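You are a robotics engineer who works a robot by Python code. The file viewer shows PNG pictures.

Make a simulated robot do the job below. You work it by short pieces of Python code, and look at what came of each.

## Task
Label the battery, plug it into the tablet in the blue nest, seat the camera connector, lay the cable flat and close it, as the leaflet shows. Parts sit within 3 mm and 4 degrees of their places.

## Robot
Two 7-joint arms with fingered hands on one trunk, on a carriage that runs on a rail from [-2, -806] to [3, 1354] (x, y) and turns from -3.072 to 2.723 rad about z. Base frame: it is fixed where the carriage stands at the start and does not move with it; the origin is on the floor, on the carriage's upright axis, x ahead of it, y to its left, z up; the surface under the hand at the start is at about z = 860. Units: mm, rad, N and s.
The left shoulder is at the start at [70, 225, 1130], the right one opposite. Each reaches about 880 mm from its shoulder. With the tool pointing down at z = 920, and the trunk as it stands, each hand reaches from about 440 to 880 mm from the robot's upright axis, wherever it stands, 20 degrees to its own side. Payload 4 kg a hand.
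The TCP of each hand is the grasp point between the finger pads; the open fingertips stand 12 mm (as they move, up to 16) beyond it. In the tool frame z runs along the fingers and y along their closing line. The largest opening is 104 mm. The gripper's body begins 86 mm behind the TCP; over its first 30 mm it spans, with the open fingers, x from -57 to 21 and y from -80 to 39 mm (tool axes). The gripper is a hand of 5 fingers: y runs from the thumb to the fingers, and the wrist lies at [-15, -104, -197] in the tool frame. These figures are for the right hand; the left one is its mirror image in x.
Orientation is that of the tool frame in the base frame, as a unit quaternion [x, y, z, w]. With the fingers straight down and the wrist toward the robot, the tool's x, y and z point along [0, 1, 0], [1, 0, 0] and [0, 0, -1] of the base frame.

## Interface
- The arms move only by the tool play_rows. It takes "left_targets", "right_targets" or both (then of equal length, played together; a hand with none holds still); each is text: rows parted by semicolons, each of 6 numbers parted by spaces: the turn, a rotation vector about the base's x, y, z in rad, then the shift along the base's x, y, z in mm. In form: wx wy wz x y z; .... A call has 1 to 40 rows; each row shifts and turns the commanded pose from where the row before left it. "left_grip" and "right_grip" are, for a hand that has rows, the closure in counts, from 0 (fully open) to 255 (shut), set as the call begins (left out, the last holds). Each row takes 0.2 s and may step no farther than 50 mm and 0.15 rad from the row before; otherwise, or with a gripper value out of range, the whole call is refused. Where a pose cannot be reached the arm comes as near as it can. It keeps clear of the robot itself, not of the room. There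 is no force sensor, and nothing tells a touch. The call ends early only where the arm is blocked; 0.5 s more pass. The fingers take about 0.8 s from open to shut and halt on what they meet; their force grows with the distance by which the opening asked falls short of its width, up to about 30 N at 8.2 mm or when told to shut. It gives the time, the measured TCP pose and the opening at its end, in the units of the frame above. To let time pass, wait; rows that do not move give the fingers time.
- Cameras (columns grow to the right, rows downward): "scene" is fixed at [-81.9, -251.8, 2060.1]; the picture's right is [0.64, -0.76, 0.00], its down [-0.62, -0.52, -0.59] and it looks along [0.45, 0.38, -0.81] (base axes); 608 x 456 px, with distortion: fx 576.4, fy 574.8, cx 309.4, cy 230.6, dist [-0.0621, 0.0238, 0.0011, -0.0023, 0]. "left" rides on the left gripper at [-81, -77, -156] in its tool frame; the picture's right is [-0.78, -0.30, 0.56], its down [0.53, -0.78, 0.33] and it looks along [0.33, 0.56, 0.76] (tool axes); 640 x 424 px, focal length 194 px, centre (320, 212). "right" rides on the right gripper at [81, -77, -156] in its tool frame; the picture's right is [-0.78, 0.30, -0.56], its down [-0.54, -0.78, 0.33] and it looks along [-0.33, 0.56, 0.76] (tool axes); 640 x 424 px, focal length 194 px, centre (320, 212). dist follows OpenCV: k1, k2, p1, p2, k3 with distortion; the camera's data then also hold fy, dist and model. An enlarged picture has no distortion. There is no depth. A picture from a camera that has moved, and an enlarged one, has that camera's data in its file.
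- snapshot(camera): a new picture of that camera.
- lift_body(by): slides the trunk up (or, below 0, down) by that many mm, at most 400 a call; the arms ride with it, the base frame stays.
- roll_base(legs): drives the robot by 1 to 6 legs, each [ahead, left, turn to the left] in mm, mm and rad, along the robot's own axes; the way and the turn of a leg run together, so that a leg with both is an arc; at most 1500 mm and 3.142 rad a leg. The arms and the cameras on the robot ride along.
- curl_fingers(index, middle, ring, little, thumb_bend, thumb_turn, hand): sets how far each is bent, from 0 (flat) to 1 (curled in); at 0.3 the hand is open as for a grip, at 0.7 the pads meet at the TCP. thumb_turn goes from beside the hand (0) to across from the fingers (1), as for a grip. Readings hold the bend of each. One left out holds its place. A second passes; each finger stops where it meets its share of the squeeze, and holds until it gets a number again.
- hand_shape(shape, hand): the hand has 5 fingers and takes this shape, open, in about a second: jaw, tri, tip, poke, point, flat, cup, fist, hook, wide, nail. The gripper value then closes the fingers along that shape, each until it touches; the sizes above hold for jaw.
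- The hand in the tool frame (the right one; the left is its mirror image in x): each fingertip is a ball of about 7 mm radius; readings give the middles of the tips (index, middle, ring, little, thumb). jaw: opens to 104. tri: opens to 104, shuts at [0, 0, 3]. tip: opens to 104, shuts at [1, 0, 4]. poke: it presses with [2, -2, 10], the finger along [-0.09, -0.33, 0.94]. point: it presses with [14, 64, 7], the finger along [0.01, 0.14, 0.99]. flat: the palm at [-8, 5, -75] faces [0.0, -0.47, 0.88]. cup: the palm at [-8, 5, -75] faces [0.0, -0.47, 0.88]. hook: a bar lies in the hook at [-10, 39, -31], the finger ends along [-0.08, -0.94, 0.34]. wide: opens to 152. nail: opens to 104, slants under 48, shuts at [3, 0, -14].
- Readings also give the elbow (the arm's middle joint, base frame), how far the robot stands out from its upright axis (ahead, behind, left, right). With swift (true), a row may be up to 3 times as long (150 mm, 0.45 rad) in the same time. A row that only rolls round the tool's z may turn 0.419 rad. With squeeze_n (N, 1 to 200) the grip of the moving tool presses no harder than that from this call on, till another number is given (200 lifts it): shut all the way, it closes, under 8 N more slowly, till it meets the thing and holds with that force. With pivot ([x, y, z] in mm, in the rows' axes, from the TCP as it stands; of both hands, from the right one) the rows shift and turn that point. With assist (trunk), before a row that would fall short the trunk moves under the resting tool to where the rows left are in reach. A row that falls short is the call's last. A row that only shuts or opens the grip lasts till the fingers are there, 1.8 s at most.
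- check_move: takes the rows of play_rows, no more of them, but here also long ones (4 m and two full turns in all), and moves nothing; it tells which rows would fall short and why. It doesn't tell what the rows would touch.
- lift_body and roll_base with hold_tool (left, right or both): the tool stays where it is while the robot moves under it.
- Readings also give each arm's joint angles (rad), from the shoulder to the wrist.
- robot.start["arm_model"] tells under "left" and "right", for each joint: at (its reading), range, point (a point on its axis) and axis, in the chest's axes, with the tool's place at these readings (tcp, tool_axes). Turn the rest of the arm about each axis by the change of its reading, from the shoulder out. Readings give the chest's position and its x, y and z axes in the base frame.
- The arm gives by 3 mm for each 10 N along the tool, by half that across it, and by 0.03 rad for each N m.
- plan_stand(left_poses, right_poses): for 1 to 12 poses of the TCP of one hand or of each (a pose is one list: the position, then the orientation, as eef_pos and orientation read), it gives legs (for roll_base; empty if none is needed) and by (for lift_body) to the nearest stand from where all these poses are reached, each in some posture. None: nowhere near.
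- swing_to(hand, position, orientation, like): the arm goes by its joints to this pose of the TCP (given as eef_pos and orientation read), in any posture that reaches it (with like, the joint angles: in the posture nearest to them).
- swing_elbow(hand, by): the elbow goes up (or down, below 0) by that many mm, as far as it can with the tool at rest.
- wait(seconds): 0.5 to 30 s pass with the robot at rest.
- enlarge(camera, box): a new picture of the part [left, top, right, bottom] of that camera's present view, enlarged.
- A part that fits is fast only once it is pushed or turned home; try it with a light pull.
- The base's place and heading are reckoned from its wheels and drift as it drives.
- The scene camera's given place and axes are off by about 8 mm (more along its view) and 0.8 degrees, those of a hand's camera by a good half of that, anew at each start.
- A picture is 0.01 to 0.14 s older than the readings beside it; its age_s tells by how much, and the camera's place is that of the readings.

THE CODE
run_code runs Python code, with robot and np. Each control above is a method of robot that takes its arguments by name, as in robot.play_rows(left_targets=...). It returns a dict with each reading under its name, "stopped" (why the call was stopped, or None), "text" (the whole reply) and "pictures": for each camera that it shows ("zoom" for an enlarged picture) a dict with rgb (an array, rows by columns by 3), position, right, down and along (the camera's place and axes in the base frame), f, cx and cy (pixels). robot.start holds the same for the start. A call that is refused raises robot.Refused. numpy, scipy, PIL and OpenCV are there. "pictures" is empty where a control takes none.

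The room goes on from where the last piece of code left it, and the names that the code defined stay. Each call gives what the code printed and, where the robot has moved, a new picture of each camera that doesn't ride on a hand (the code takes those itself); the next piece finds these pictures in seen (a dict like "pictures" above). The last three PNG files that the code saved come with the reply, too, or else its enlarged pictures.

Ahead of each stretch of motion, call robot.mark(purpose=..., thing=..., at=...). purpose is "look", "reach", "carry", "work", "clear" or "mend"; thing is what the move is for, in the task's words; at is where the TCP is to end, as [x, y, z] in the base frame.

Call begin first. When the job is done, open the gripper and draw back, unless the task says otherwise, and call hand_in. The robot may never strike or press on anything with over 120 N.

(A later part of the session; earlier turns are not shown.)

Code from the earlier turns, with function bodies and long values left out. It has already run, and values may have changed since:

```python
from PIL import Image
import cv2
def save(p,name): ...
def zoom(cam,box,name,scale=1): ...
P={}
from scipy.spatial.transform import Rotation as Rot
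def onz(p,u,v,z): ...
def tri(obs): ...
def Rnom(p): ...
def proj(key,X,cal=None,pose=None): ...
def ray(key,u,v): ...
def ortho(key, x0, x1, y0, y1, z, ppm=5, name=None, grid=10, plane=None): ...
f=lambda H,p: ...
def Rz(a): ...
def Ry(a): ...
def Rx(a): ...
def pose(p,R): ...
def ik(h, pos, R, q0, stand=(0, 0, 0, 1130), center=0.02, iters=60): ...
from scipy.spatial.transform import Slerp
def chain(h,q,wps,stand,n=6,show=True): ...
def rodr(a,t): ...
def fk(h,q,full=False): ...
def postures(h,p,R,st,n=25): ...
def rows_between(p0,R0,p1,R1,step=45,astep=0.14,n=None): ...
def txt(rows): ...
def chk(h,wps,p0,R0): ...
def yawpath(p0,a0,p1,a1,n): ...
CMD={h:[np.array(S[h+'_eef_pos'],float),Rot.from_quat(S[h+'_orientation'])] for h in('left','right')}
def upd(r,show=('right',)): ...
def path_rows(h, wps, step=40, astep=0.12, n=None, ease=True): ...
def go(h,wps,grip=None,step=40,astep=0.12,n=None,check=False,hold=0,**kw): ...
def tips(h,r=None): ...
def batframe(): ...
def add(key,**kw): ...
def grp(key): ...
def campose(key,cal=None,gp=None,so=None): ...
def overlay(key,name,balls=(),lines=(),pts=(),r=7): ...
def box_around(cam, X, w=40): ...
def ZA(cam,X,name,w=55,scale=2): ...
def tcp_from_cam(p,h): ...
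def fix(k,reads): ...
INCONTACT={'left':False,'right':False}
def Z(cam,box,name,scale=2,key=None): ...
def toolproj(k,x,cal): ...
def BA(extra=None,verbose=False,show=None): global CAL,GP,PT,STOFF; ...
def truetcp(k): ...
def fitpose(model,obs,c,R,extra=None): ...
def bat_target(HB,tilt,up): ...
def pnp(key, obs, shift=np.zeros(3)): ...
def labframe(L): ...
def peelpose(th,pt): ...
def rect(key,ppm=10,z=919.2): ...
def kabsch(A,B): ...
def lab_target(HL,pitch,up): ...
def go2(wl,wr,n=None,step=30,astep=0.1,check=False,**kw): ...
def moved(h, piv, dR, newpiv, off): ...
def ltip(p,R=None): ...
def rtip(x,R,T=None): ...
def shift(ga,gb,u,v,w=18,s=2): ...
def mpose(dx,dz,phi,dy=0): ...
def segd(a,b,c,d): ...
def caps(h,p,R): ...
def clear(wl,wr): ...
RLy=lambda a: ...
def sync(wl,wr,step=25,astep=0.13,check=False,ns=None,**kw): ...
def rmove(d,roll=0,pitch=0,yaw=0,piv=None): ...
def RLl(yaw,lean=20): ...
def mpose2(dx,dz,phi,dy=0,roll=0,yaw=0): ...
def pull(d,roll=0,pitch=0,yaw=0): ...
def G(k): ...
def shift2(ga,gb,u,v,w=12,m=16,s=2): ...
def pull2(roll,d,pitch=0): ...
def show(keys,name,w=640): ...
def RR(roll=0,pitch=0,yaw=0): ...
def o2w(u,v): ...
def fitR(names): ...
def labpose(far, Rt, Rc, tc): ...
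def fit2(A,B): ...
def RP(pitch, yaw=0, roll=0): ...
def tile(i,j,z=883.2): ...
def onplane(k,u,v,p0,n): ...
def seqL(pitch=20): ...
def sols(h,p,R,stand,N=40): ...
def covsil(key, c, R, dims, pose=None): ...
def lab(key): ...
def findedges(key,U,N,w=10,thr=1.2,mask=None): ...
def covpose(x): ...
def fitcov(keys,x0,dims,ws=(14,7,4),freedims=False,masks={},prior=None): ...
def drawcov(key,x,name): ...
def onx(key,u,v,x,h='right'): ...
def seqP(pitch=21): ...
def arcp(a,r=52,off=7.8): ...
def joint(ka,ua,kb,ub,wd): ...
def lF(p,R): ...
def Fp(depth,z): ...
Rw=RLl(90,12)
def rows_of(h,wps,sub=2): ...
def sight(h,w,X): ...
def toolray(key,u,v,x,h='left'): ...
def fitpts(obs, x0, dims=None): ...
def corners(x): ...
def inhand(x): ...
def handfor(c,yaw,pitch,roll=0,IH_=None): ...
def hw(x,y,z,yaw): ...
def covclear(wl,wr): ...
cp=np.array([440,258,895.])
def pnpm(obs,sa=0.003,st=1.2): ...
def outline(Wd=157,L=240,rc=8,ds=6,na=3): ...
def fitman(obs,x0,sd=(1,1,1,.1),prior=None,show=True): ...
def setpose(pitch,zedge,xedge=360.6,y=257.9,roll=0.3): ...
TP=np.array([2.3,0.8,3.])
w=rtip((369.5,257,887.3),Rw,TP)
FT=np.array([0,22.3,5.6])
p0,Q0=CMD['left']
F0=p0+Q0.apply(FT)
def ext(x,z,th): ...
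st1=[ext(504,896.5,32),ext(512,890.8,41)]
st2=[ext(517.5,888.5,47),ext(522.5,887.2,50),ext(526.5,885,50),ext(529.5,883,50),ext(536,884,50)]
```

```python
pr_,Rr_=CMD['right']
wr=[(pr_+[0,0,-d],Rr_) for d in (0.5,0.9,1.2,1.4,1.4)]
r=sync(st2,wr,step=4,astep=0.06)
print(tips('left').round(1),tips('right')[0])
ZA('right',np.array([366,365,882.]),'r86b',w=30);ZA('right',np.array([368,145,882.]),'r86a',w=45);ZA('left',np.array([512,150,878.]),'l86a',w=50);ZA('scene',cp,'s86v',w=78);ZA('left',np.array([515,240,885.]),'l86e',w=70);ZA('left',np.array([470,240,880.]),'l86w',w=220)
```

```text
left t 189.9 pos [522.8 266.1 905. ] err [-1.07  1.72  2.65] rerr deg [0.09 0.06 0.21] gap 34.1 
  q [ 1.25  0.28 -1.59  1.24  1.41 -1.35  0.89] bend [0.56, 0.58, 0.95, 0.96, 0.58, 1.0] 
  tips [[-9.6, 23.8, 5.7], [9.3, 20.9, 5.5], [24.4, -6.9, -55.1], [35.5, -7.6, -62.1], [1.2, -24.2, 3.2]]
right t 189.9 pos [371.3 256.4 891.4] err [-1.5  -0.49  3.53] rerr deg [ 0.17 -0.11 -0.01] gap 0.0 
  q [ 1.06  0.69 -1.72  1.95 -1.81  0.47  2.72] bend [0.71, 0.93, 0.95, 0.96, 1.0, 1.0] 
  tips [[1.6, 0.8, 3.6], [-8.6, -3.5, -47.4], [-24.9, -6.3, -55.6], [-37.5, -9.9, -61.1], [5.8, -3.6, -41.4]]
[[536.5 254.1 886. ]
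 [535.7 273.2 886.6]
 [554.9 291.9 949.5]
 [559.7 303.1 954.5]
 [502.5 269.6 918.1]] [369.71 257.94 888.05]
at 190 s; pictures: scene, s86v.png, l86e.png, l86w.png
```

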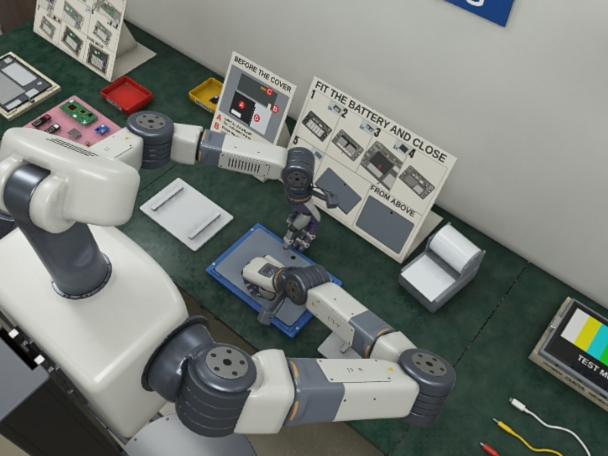

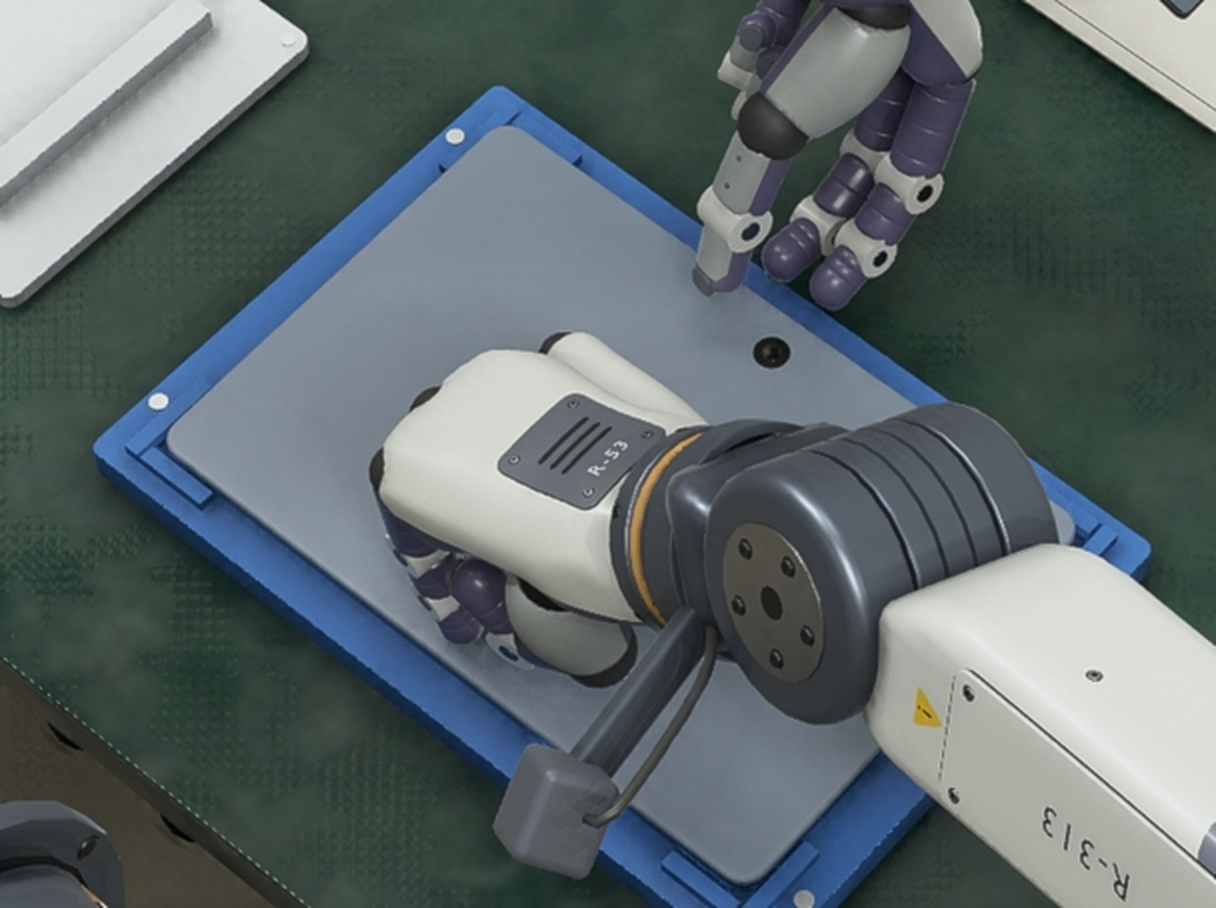

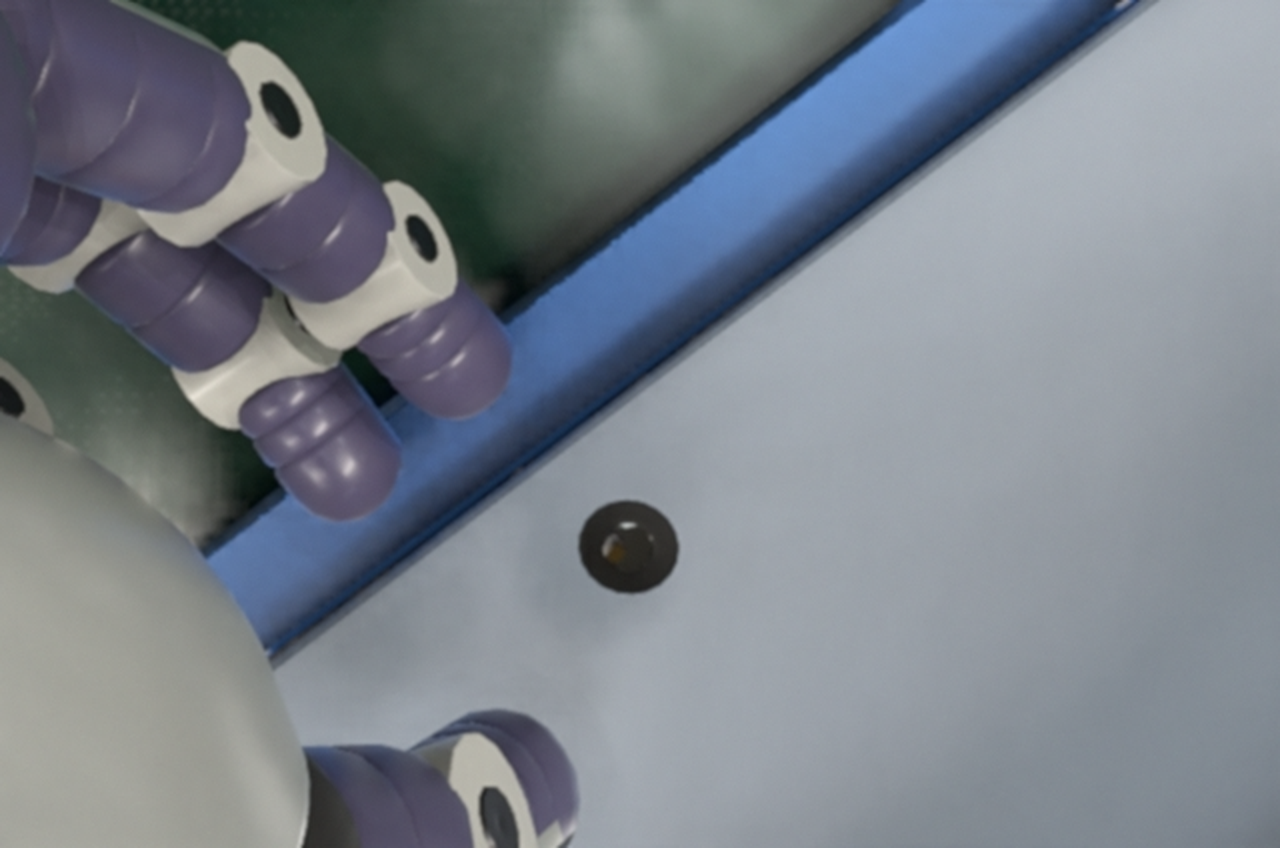

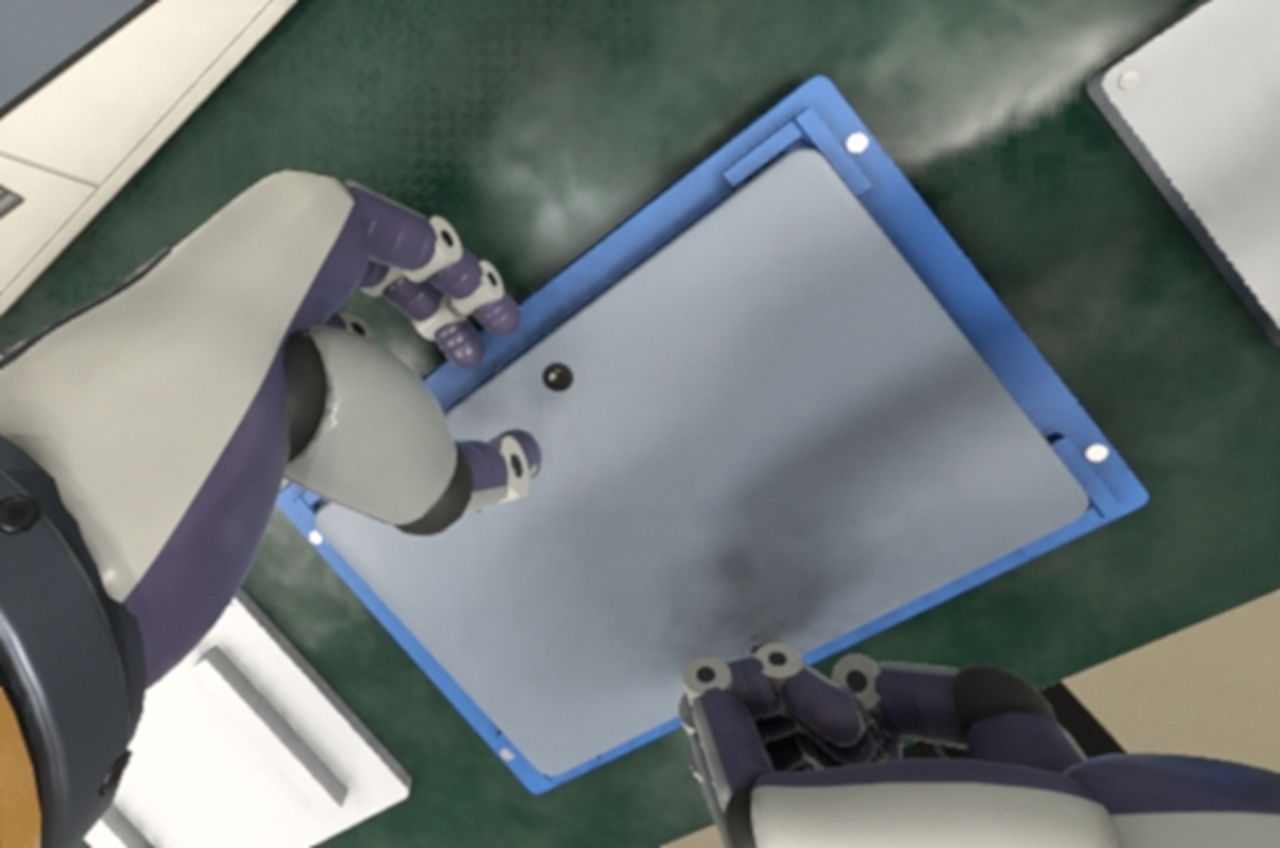

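```python
pnpm([('l86w','nFR',856,143),('l86w','nNR',1097,453),('l86w','nFL',316,538),('l86w','nNL',506,754)])
print('hole',tri([('l86e',629,546),('s86v',771,353)]))
mk={'s86v':lambda u:not((u[0]>880 and 380<u[1]<760) or (690<u[0]<760 and u[1]<300) or (480<u[0]<640 and u[1]>700)),'l86w':lambda u:not((u[0]<450 and u[1]<520) or (670<u[0]<850 and u[1]>630))}
x7=fitcov(['s86v','l86w'],np.array([440.2,257.6,878.5,180,0,0]),np.array([160.4,239.6,8.3,2.6]),ws=(6,4,3),masks=mk)
print(corners(x7))
def show2(k):
    s=P[k]['scale'];im=Image.fromarray(np.asarray(P[k]['rgb']).astype(np.uint8));im.resize((im.width*s,im.height*s),Image.LANCZOS).save('v_'+k+'.png')
for k in ['r86a','r86b','l86a']: show2(k)
```

```text
l86w res mm [0.02 0.21 0.59 0.5 ] [-0.01 -0.04 -0.23] [ 0.72  0.58 -1.12]
hole (array([506.23, 251.86, 882.66]), array([0.23, 0.23]))
[440.43 257.5  879.27 180.24   1.08  -0.08 160.02 240.24   8.3    2.6 ] {'s86v': (95, 0.1), 'l86w': (115, 0.06)}
[[517.9 375.8 880.9]
 [518.9 139.8 880.6]
 [361.9 375.2 878. ]
 [362.9 139.2 877.6]]
at 190 s; pictures: v_r86a.png, v_r86b.png, v_l86a.png
```

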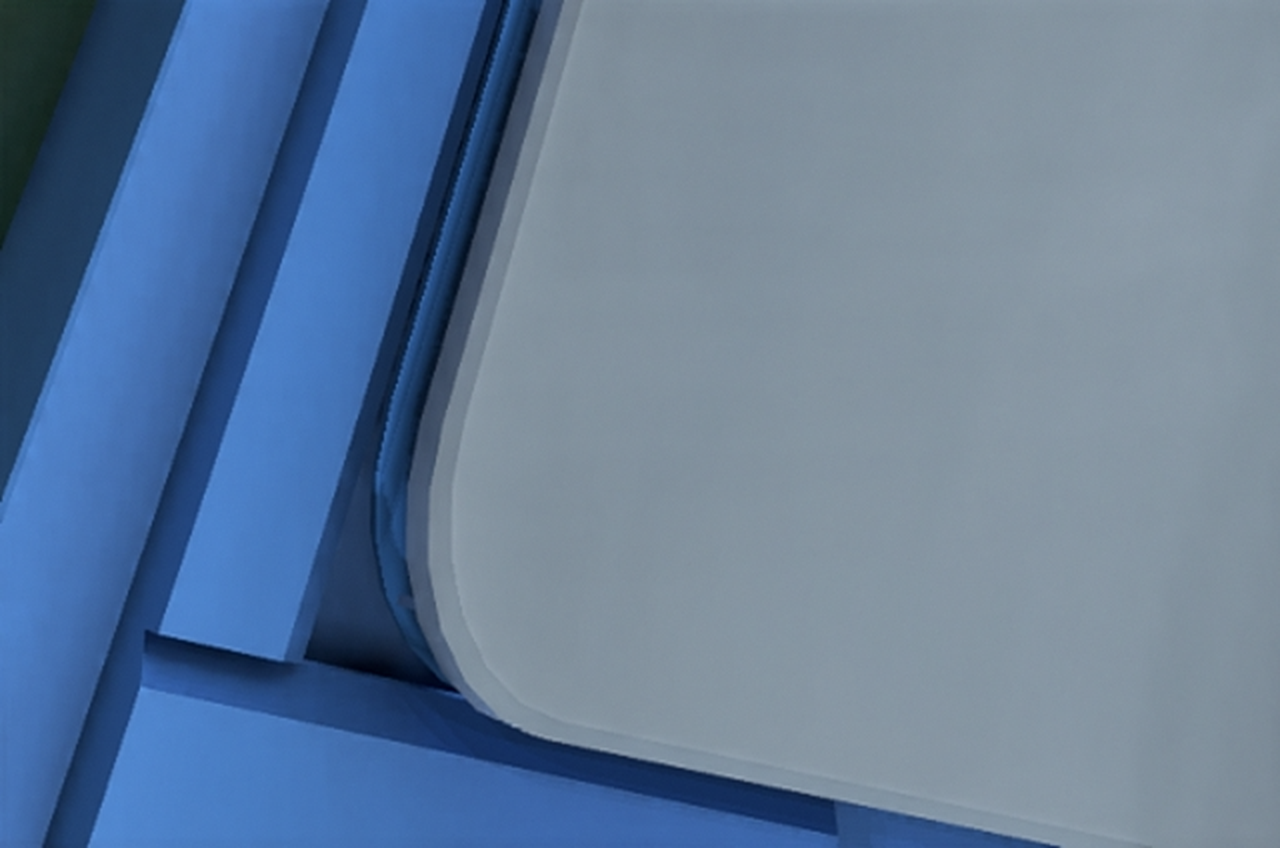

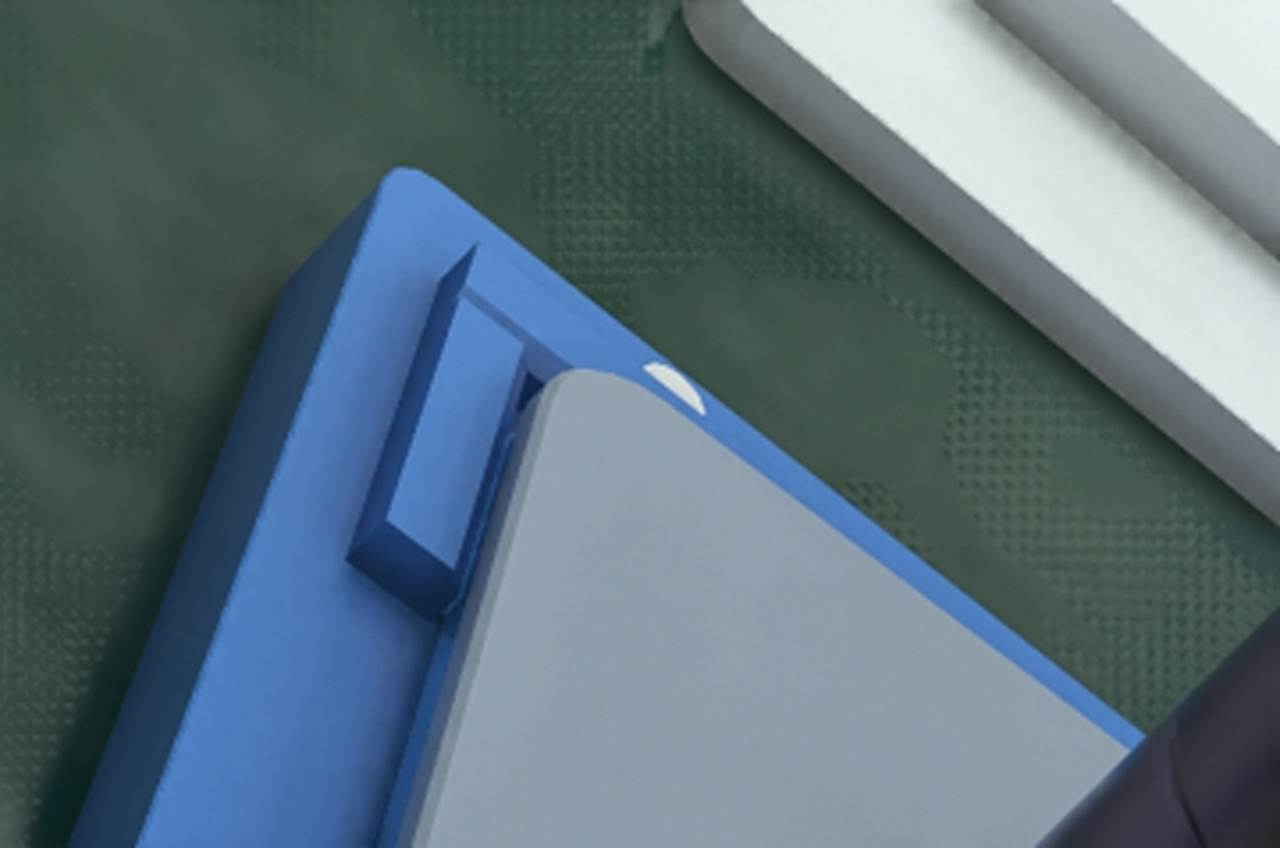

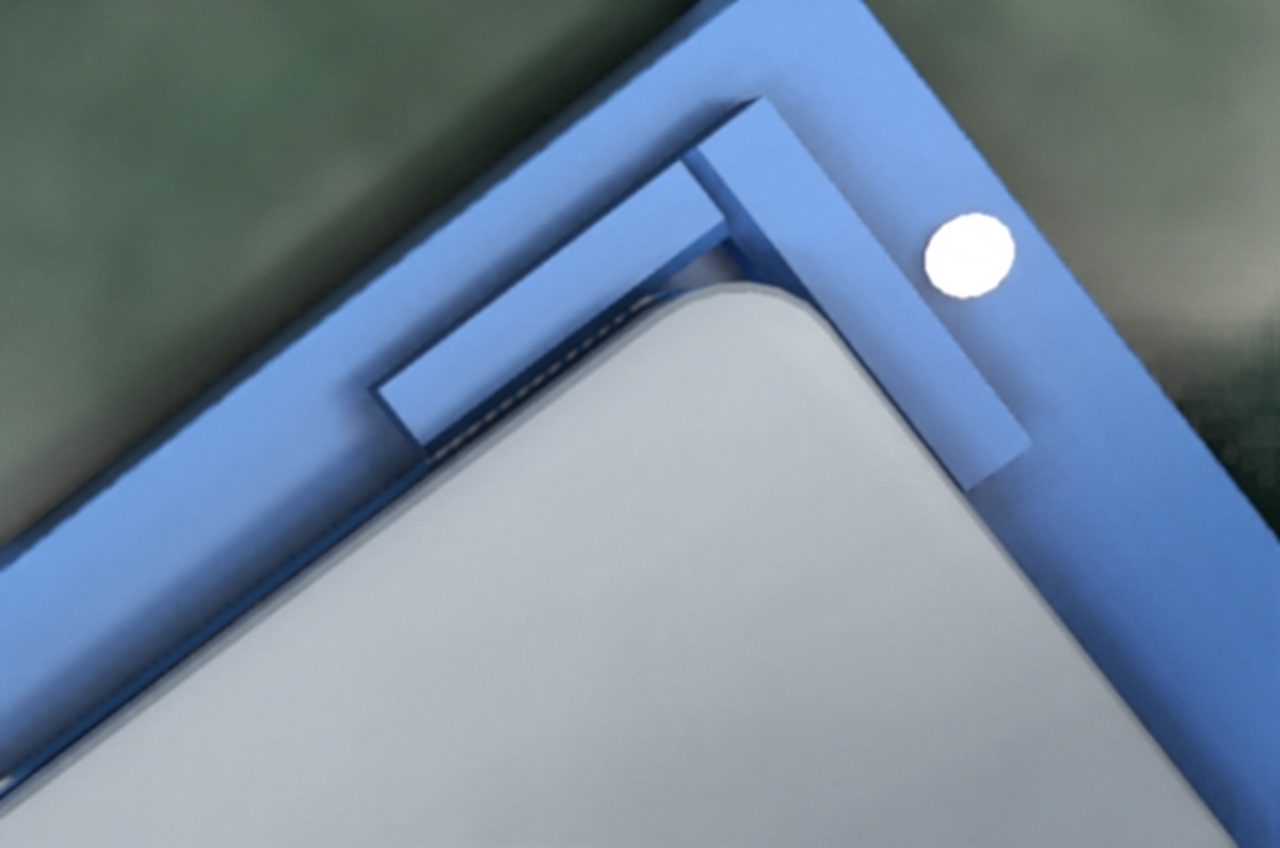

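```python
Rpl=RLl(-90,17);Rpr=RLl(90,17);offL=np.array([-0.5,0.8,0.8])
def both(x,dy,z): return ltip((x,258+dy,z),Rpl),rtip((x,258-dy,z),Rpr,TP)
Qm=Slerp([0,1],Rot.concatenate([CMD['left'][1],Rpl]))
wl=[ltip((525,275,918),Qm(0.15)),ltip((515,330,920),Qm(0.7)),both(507,92,900)[0]]
wr=[rtip((372,250,903),Rw,TP),rtip((450,195,912),Rpr,TP),both(507,92,900)[1]]
n=14;RL_=path_rows('left',wl,n=n);RR_=path_rows('right',wr,n=n);a=list(CMD['left']);b=list(CMD['right'])
for u,v in zip(RL_,RR_):
    a=[a[0]+u[3:],Rot.from_rotvec(u[:3])*a[1]];b=[b[0]+v[3:],Rot.from_rotvec(v[:3])*b[1]];print(a[0].round(),b[0].round(),clear(a,b)[0],round(np.linalg.norm(u[:3]),3))
go2(wl,wr,n=n,check=True)
```

```text
[525. 267. 908.] [373. 254. 896.] (67, 'th2', 'lit') 0.066
[527. 273. 918.] [376. 249. 905.] (67, 'th2', 'lit') 0.132
[527. 280. 920.] [381. 242. 908.] (65, 'th2', 'lit') 0.132
[527. 288. 921.] [391. 234. 910.] (65, 'th2', 'lit') 0.132
[525. 296. 921.] [402. 226. 911.] (70, 'th2', 'lit') 0.132
[524. 304. 921.] [416. 217. 913.] (79, 'th2', 'lit') 0.132
[522. 312. 922.] [430. 209. 913.] (76, 'idx2', 'lit') 0.132
[520. 320. 922.] [443. 200. 914.] (74, 'idx2', 'lit') 0.132
[519. 327. 922.] [456. 193. 914.] (79, 'idx2', 'lit') 0.132
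[517. 333. 921.] [468. 187. 913.] (87, 'idx2', 'lit') 0.132
[515. 339. 918.] [480. 180. 911.] (100, 'idx2', 'lit') 0.132
[513. 344. 912.] [492. 174. 908.] (110, 'idx2', 'idx2') 0.132
[511. 349. 905.] [504. 168. 904.] (121, 'idx2', 'idx2') 0.132
[510. 351. 902.] [510. 166. 902.] (127, 'idx2', 'idx2') 0.066
14 every row is in reach
left fingertips at the last pose, as now bent (base frame): [[500.0, 326.0, 904.0], [519.0, 329.0, 903.0], [535.0, 374.0, 953.0], [546.0, 377.0, 960.0], [512.0, 373.0, 893.0]]
right fingertips at the last pose, as now bent (base frame): [[508.0, 167.0, 901.0], [519.0, 148.0, 947.0], [535.0, 142.0, 954.0], [548.0, 139.0, 959.0], [504.0, 150.0, 942.0]]
at 190 s; pictures: scene
```

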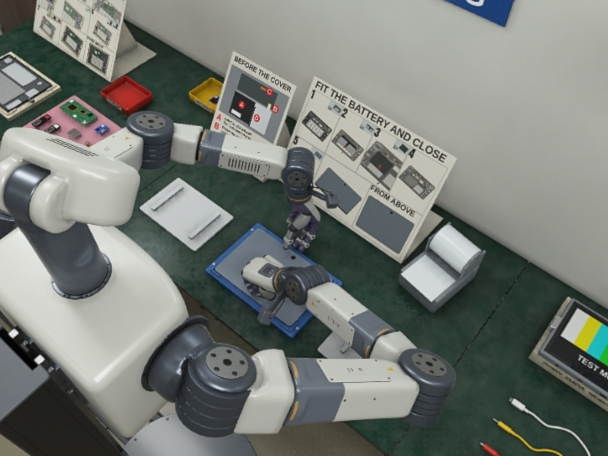

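```python
robot.mark(purpose='reach',thing='cover',at=[float(v) for v in wl[-1][0]])
r=upd(robot.hand_shape(shape='poke',hand='left'),('left',))
r=go2(wl,wr,n=14);INCONTACT['right']=False
print(tips('left')[0],tips('right')[0])
def look(tag):
    ZA('left',np.array([430,300,880.]),'l%sw'%tag,w=210);ZA('right',np.array([430,215,880.]),'r%sw'%tag,w=210);ZA('scene',cp,'s%sv'%tag,w=78)
look('87')
```

```text
left t 191.5 pos [522.4 265.2 904.7] err [-1.47  0.82  2.35] rerr deg [ 0.01 -0.01  0.24] gap 0.0 
  q [ 1.25  0.28 -1.59  1.24  1.4  -1.35  0.9 ] bend [0.68, 0.91, 0.93, 0.93, 1.0, 0.92] 
  tips [[-2.6, 5.7, 3.6], [9.6, -3.1, -43.7], [24.9, -6.9, -52.7], [37.9, -9.2, -56.9], [-12.5, -0.4, -37.5]]
left t 195.0 pos [509.8 352.1 903.3] err [0.2  1.45 1.41] rerr deg [-0.25 -0.13 -0.1 ] gap 0.0 
  q [ 0.87  0.77 -1.21  1.49  2.02 -0.92 -1.32] bend [0.71, 0.93, 0.95, 0.96, 1.0, 1.0] 
  tips [[-1.6, 1.0, 3.4], [8.6, -4.0, -46.6], [24.7, -6.4, -54.3], [37.9, -9.1, -61.8], [-5.7, -2.6, -40.8]]
right t 195.0 pos [509.4 164.6 904.1] err [-0.9  -1.06  2.26] rerr deg [-0.09 -0.24  0.08] gap 0.0 
  q [ 1.    0.74 -1.43  1.51 -1.04  0.78  1.85] bend [0.71, 0.93, 0.95, 0.96, 1.0, 1.0] 
  tips [[2.9, -0.1, 2.5], [-8.6, -3.5, -47.4], [-24.9, -6.3, -55.6], [-37.5, -9.9, -61.1], [7.0, -3.4, -40.9]]
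[508.2  350.14 900.35] [506.51 165.23 901.67]
at 195 s; pictures: scene, l87w.png, r87w.png, s87v.png
```

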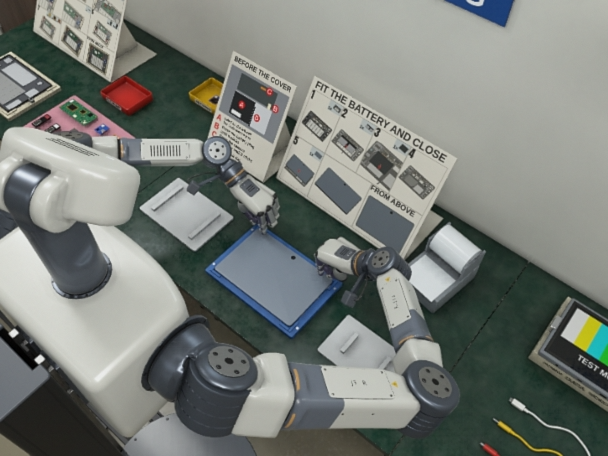

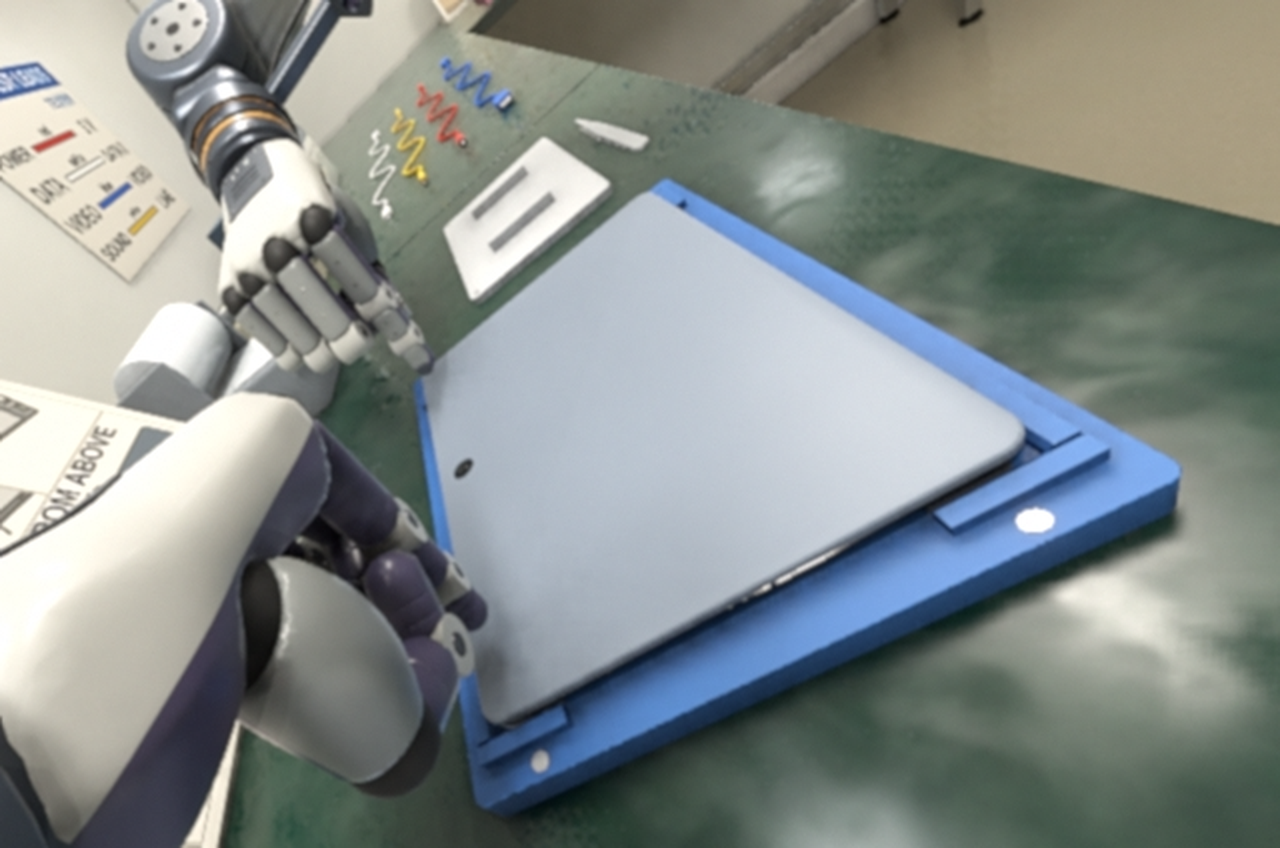

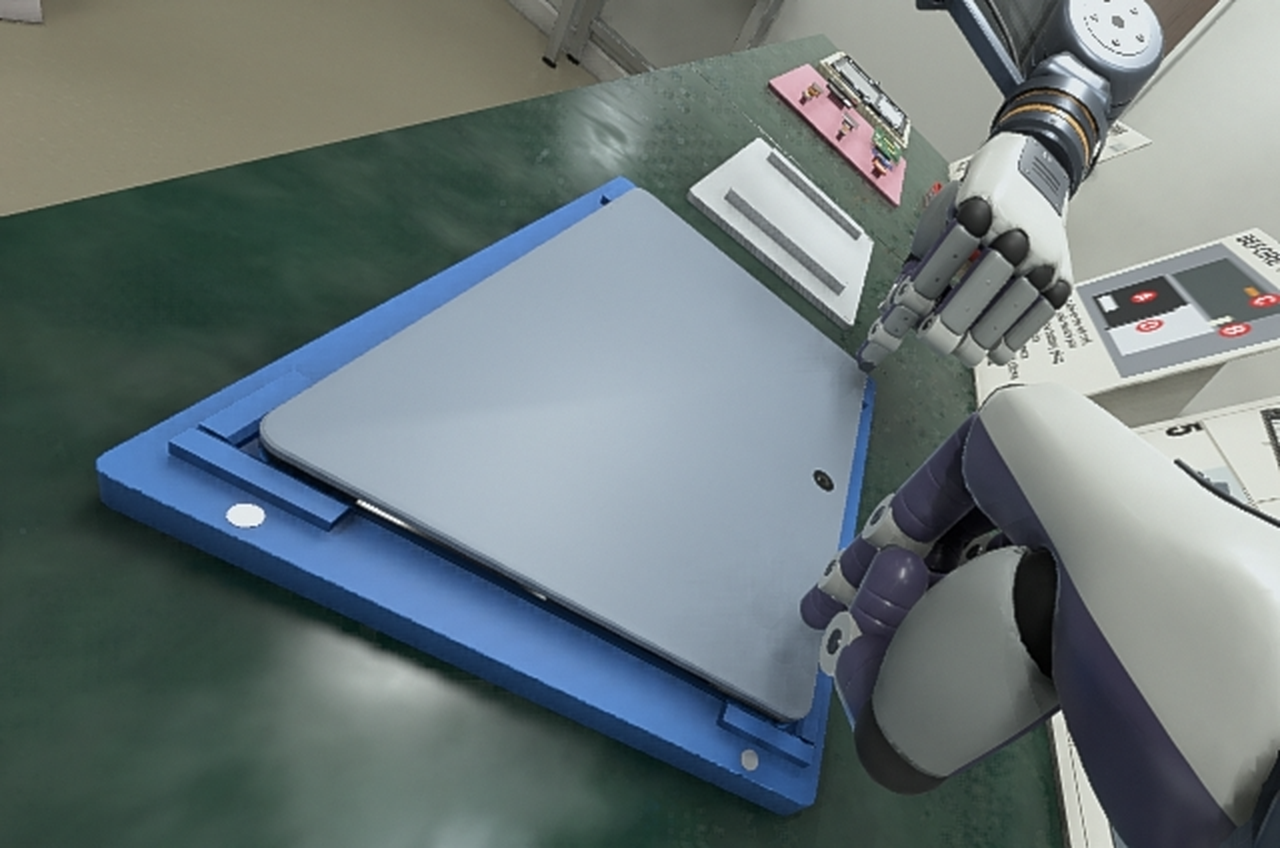

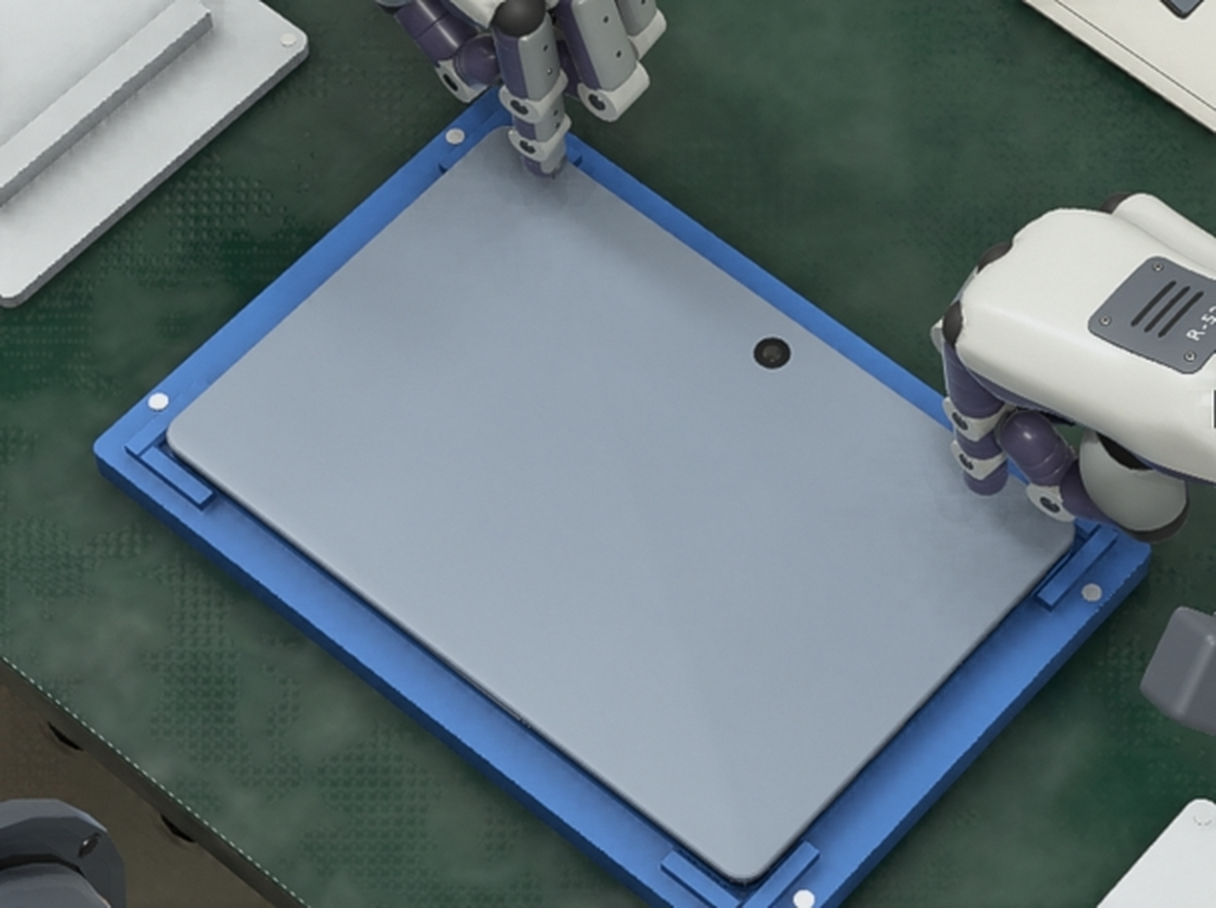

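```python
def dot(k,n,rad=None):
    u=proj(k,PT[n]);s=P[k]['scale'];im=np.asarray(P[k]['rgb']).astype(float);mm=np.linalg.norm(campose(k)[0]-PT[n])/P[k]['f']
    R_=int(max(6,7/mm));c=np.round(u/s).astype(int)
    if min(c)<R_ or c[0]+R_>=im.shape[1] or c[1]+R_>=im.shape[0]: return None
    w=im[c[1]-R_:c[1]+R_+1,c[0]-R_:c[0]+R_+1,0];lo=np.median(w);hi=w.max()
    if hi-lo<35: return None
    nl,lb,st,ce=cv2.connectedComponentsWithStats((w>(lo+hi)/2).astype(np.uint8));i=1+np.argmin(np.linalg.norm(ce[1:]-R_,axis=1))
    return (ce[i]+c-R_+.5)*s
def measure(tag,x0,masks,dots=dict(l=('nNL','nFL'),r=('nNR','nFR'))):
    for h in 'lr':
        k=h+tag+'w';o=[(k,n,*dot(k,n)) for n in dots[h] if dot(k,n) is not None];pnpm(o)
    x=fitcov(['s%sv'%tag,'l%sw'%tag,'r%sw'%tag],x0[:6],np.array([160.1,240.2,8.3,2.6]),ws=(5,4,3),masks={h+tag+e:m for (h,e),m in zip((('s','v'),('l','w'),('r','w')),masks)})
    print('corner z (FL,FR,NL,NR)',corners(x)[:,2]);return x
mk87=[lambda u:not((u[0]>930 and 400<u[1]<530) or (490<u[0]<590 and u[1]<190)),lambda u:u[0]>500 or 400<u[1]<520,lambda u:u[0]<790 or 400<u[1]<530]
x8=measure('87',x7,mk87)
ZA('right',np.array([440,138,878.]),'r87s',w=110);ZA('left',np.array([440,378,878.]),'l87s',w=110)
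```

```text
l87w res mm [0.08 0.18] [-0.08 -0.13 -0.09] [ 0.89 -0.97  1.  ]
r87w res mm [0.04 0.07] [ 0.03 -0.    0.02] [-0.01  0.83 -0.47]
[440.84 257.54 879.51 180.17   0.07   0.   160.1  240.21   8.3    2.61] {'s87v': (114, 0.14), 'l87w': (98, 0.35), 'r87w': (103, 0.18)}
corner z (FL,FR,NL,NR) [879.6 879.6 879.4 879.4]
at 195 s; pictures: r87s.png, l87s.png
```

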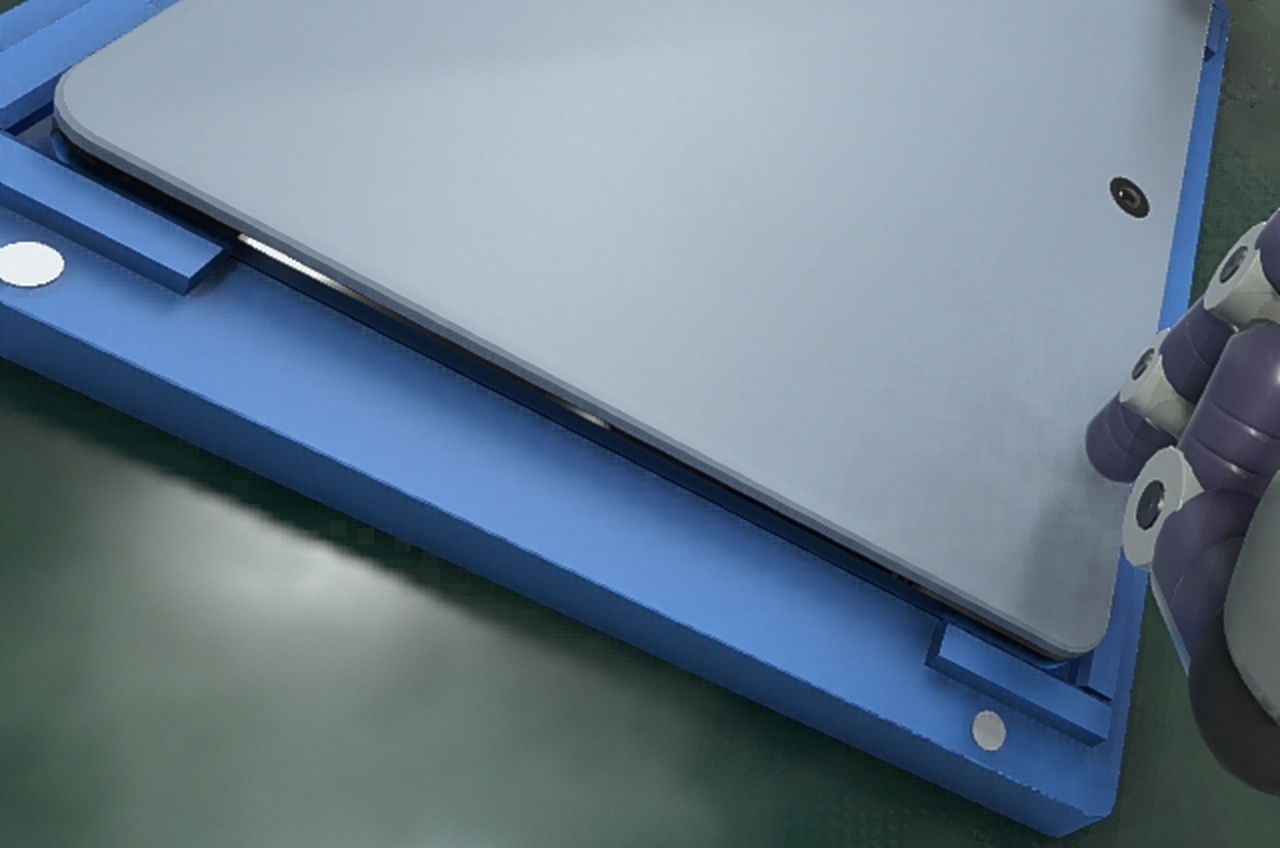

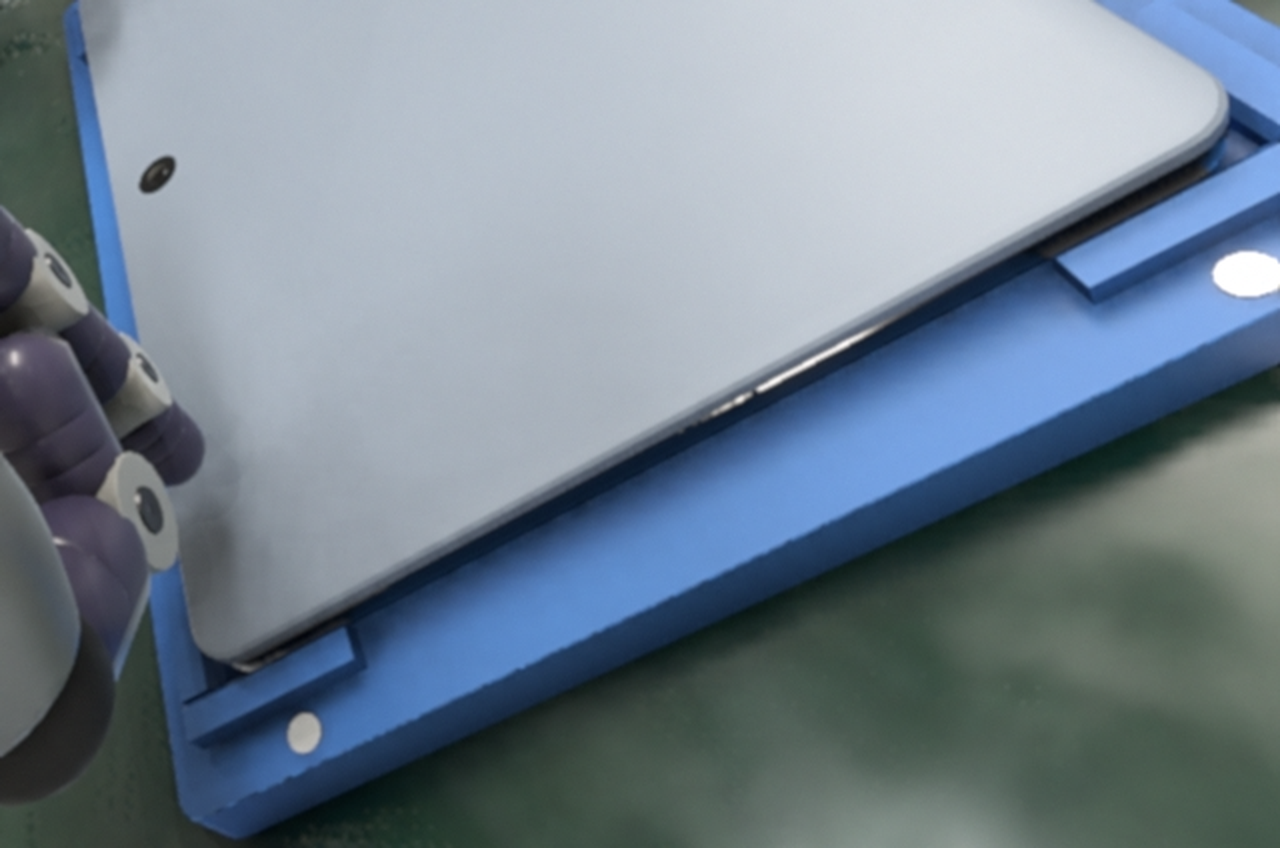

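```python
offR=np.array([-1,-1.2,2.0]);offL=np.array([-0.2,1.0,1.2])
W=[both(470,75,900),both(441,62,895),both(440.4,62,889),both(440.4,62,885.5),both(440.4,62,882.5)]
robot.mark(purpose='work',thing='cover',at=[float(v) for v in W[-1][0][0]])
r=sync([w[0] for w in W],[w[1] for w in W],ns=[2,2,1,1,1],step=25)
INCONTACT['left']=INCONTACT['right']=True
print(tips('left')[0],tips('right')[0])
look('88')
```

```text
left t 196.8 pos [442.6 320.3 889.7] err [-0.1  -0.15  5.71] rerr deg [-0.38 -0.08  0.24] gap 0.0 
  q [ 0.8   0.83 -1.29  1.72  1.9  -0.74 -1.18] bend [0.71, 0.93, 0.95, 0.96, 1.0, 1.0] 
  tips [[-1.6, 1.0, 3.4], [8.6, -4.0, -46.6], [24.7, -6.4, -54.3], [37.9, -9.1, -61.8], [-5.7, -2.6, -40.8]]
right t 196.8 pos [441.3 195.9 890.7] err [-2.4   0.34  7.56] rerr deg [ 0.25 -0.23 -0.03] gap 0.0 
  q [ 0.97  0.79 -1.53  1.73 -1.18  0.59  2.  ] bend [0.71, 0.93, 0.95, 0.96, 1.0, 1.0] 
  tips [[2.3, -0.9, 3.0], [-8.6, -3.5, -47.4], [-24.9, -6.3, -55.6], [-37.5, -9.9, -61.1], [7.0, -3.4, -40.9]]
[441.01 318.32 886.75] [439.01 195.93 887.56]
at 197 s; pictures: scene, l88w.png, r88w.png, s88v.png
```

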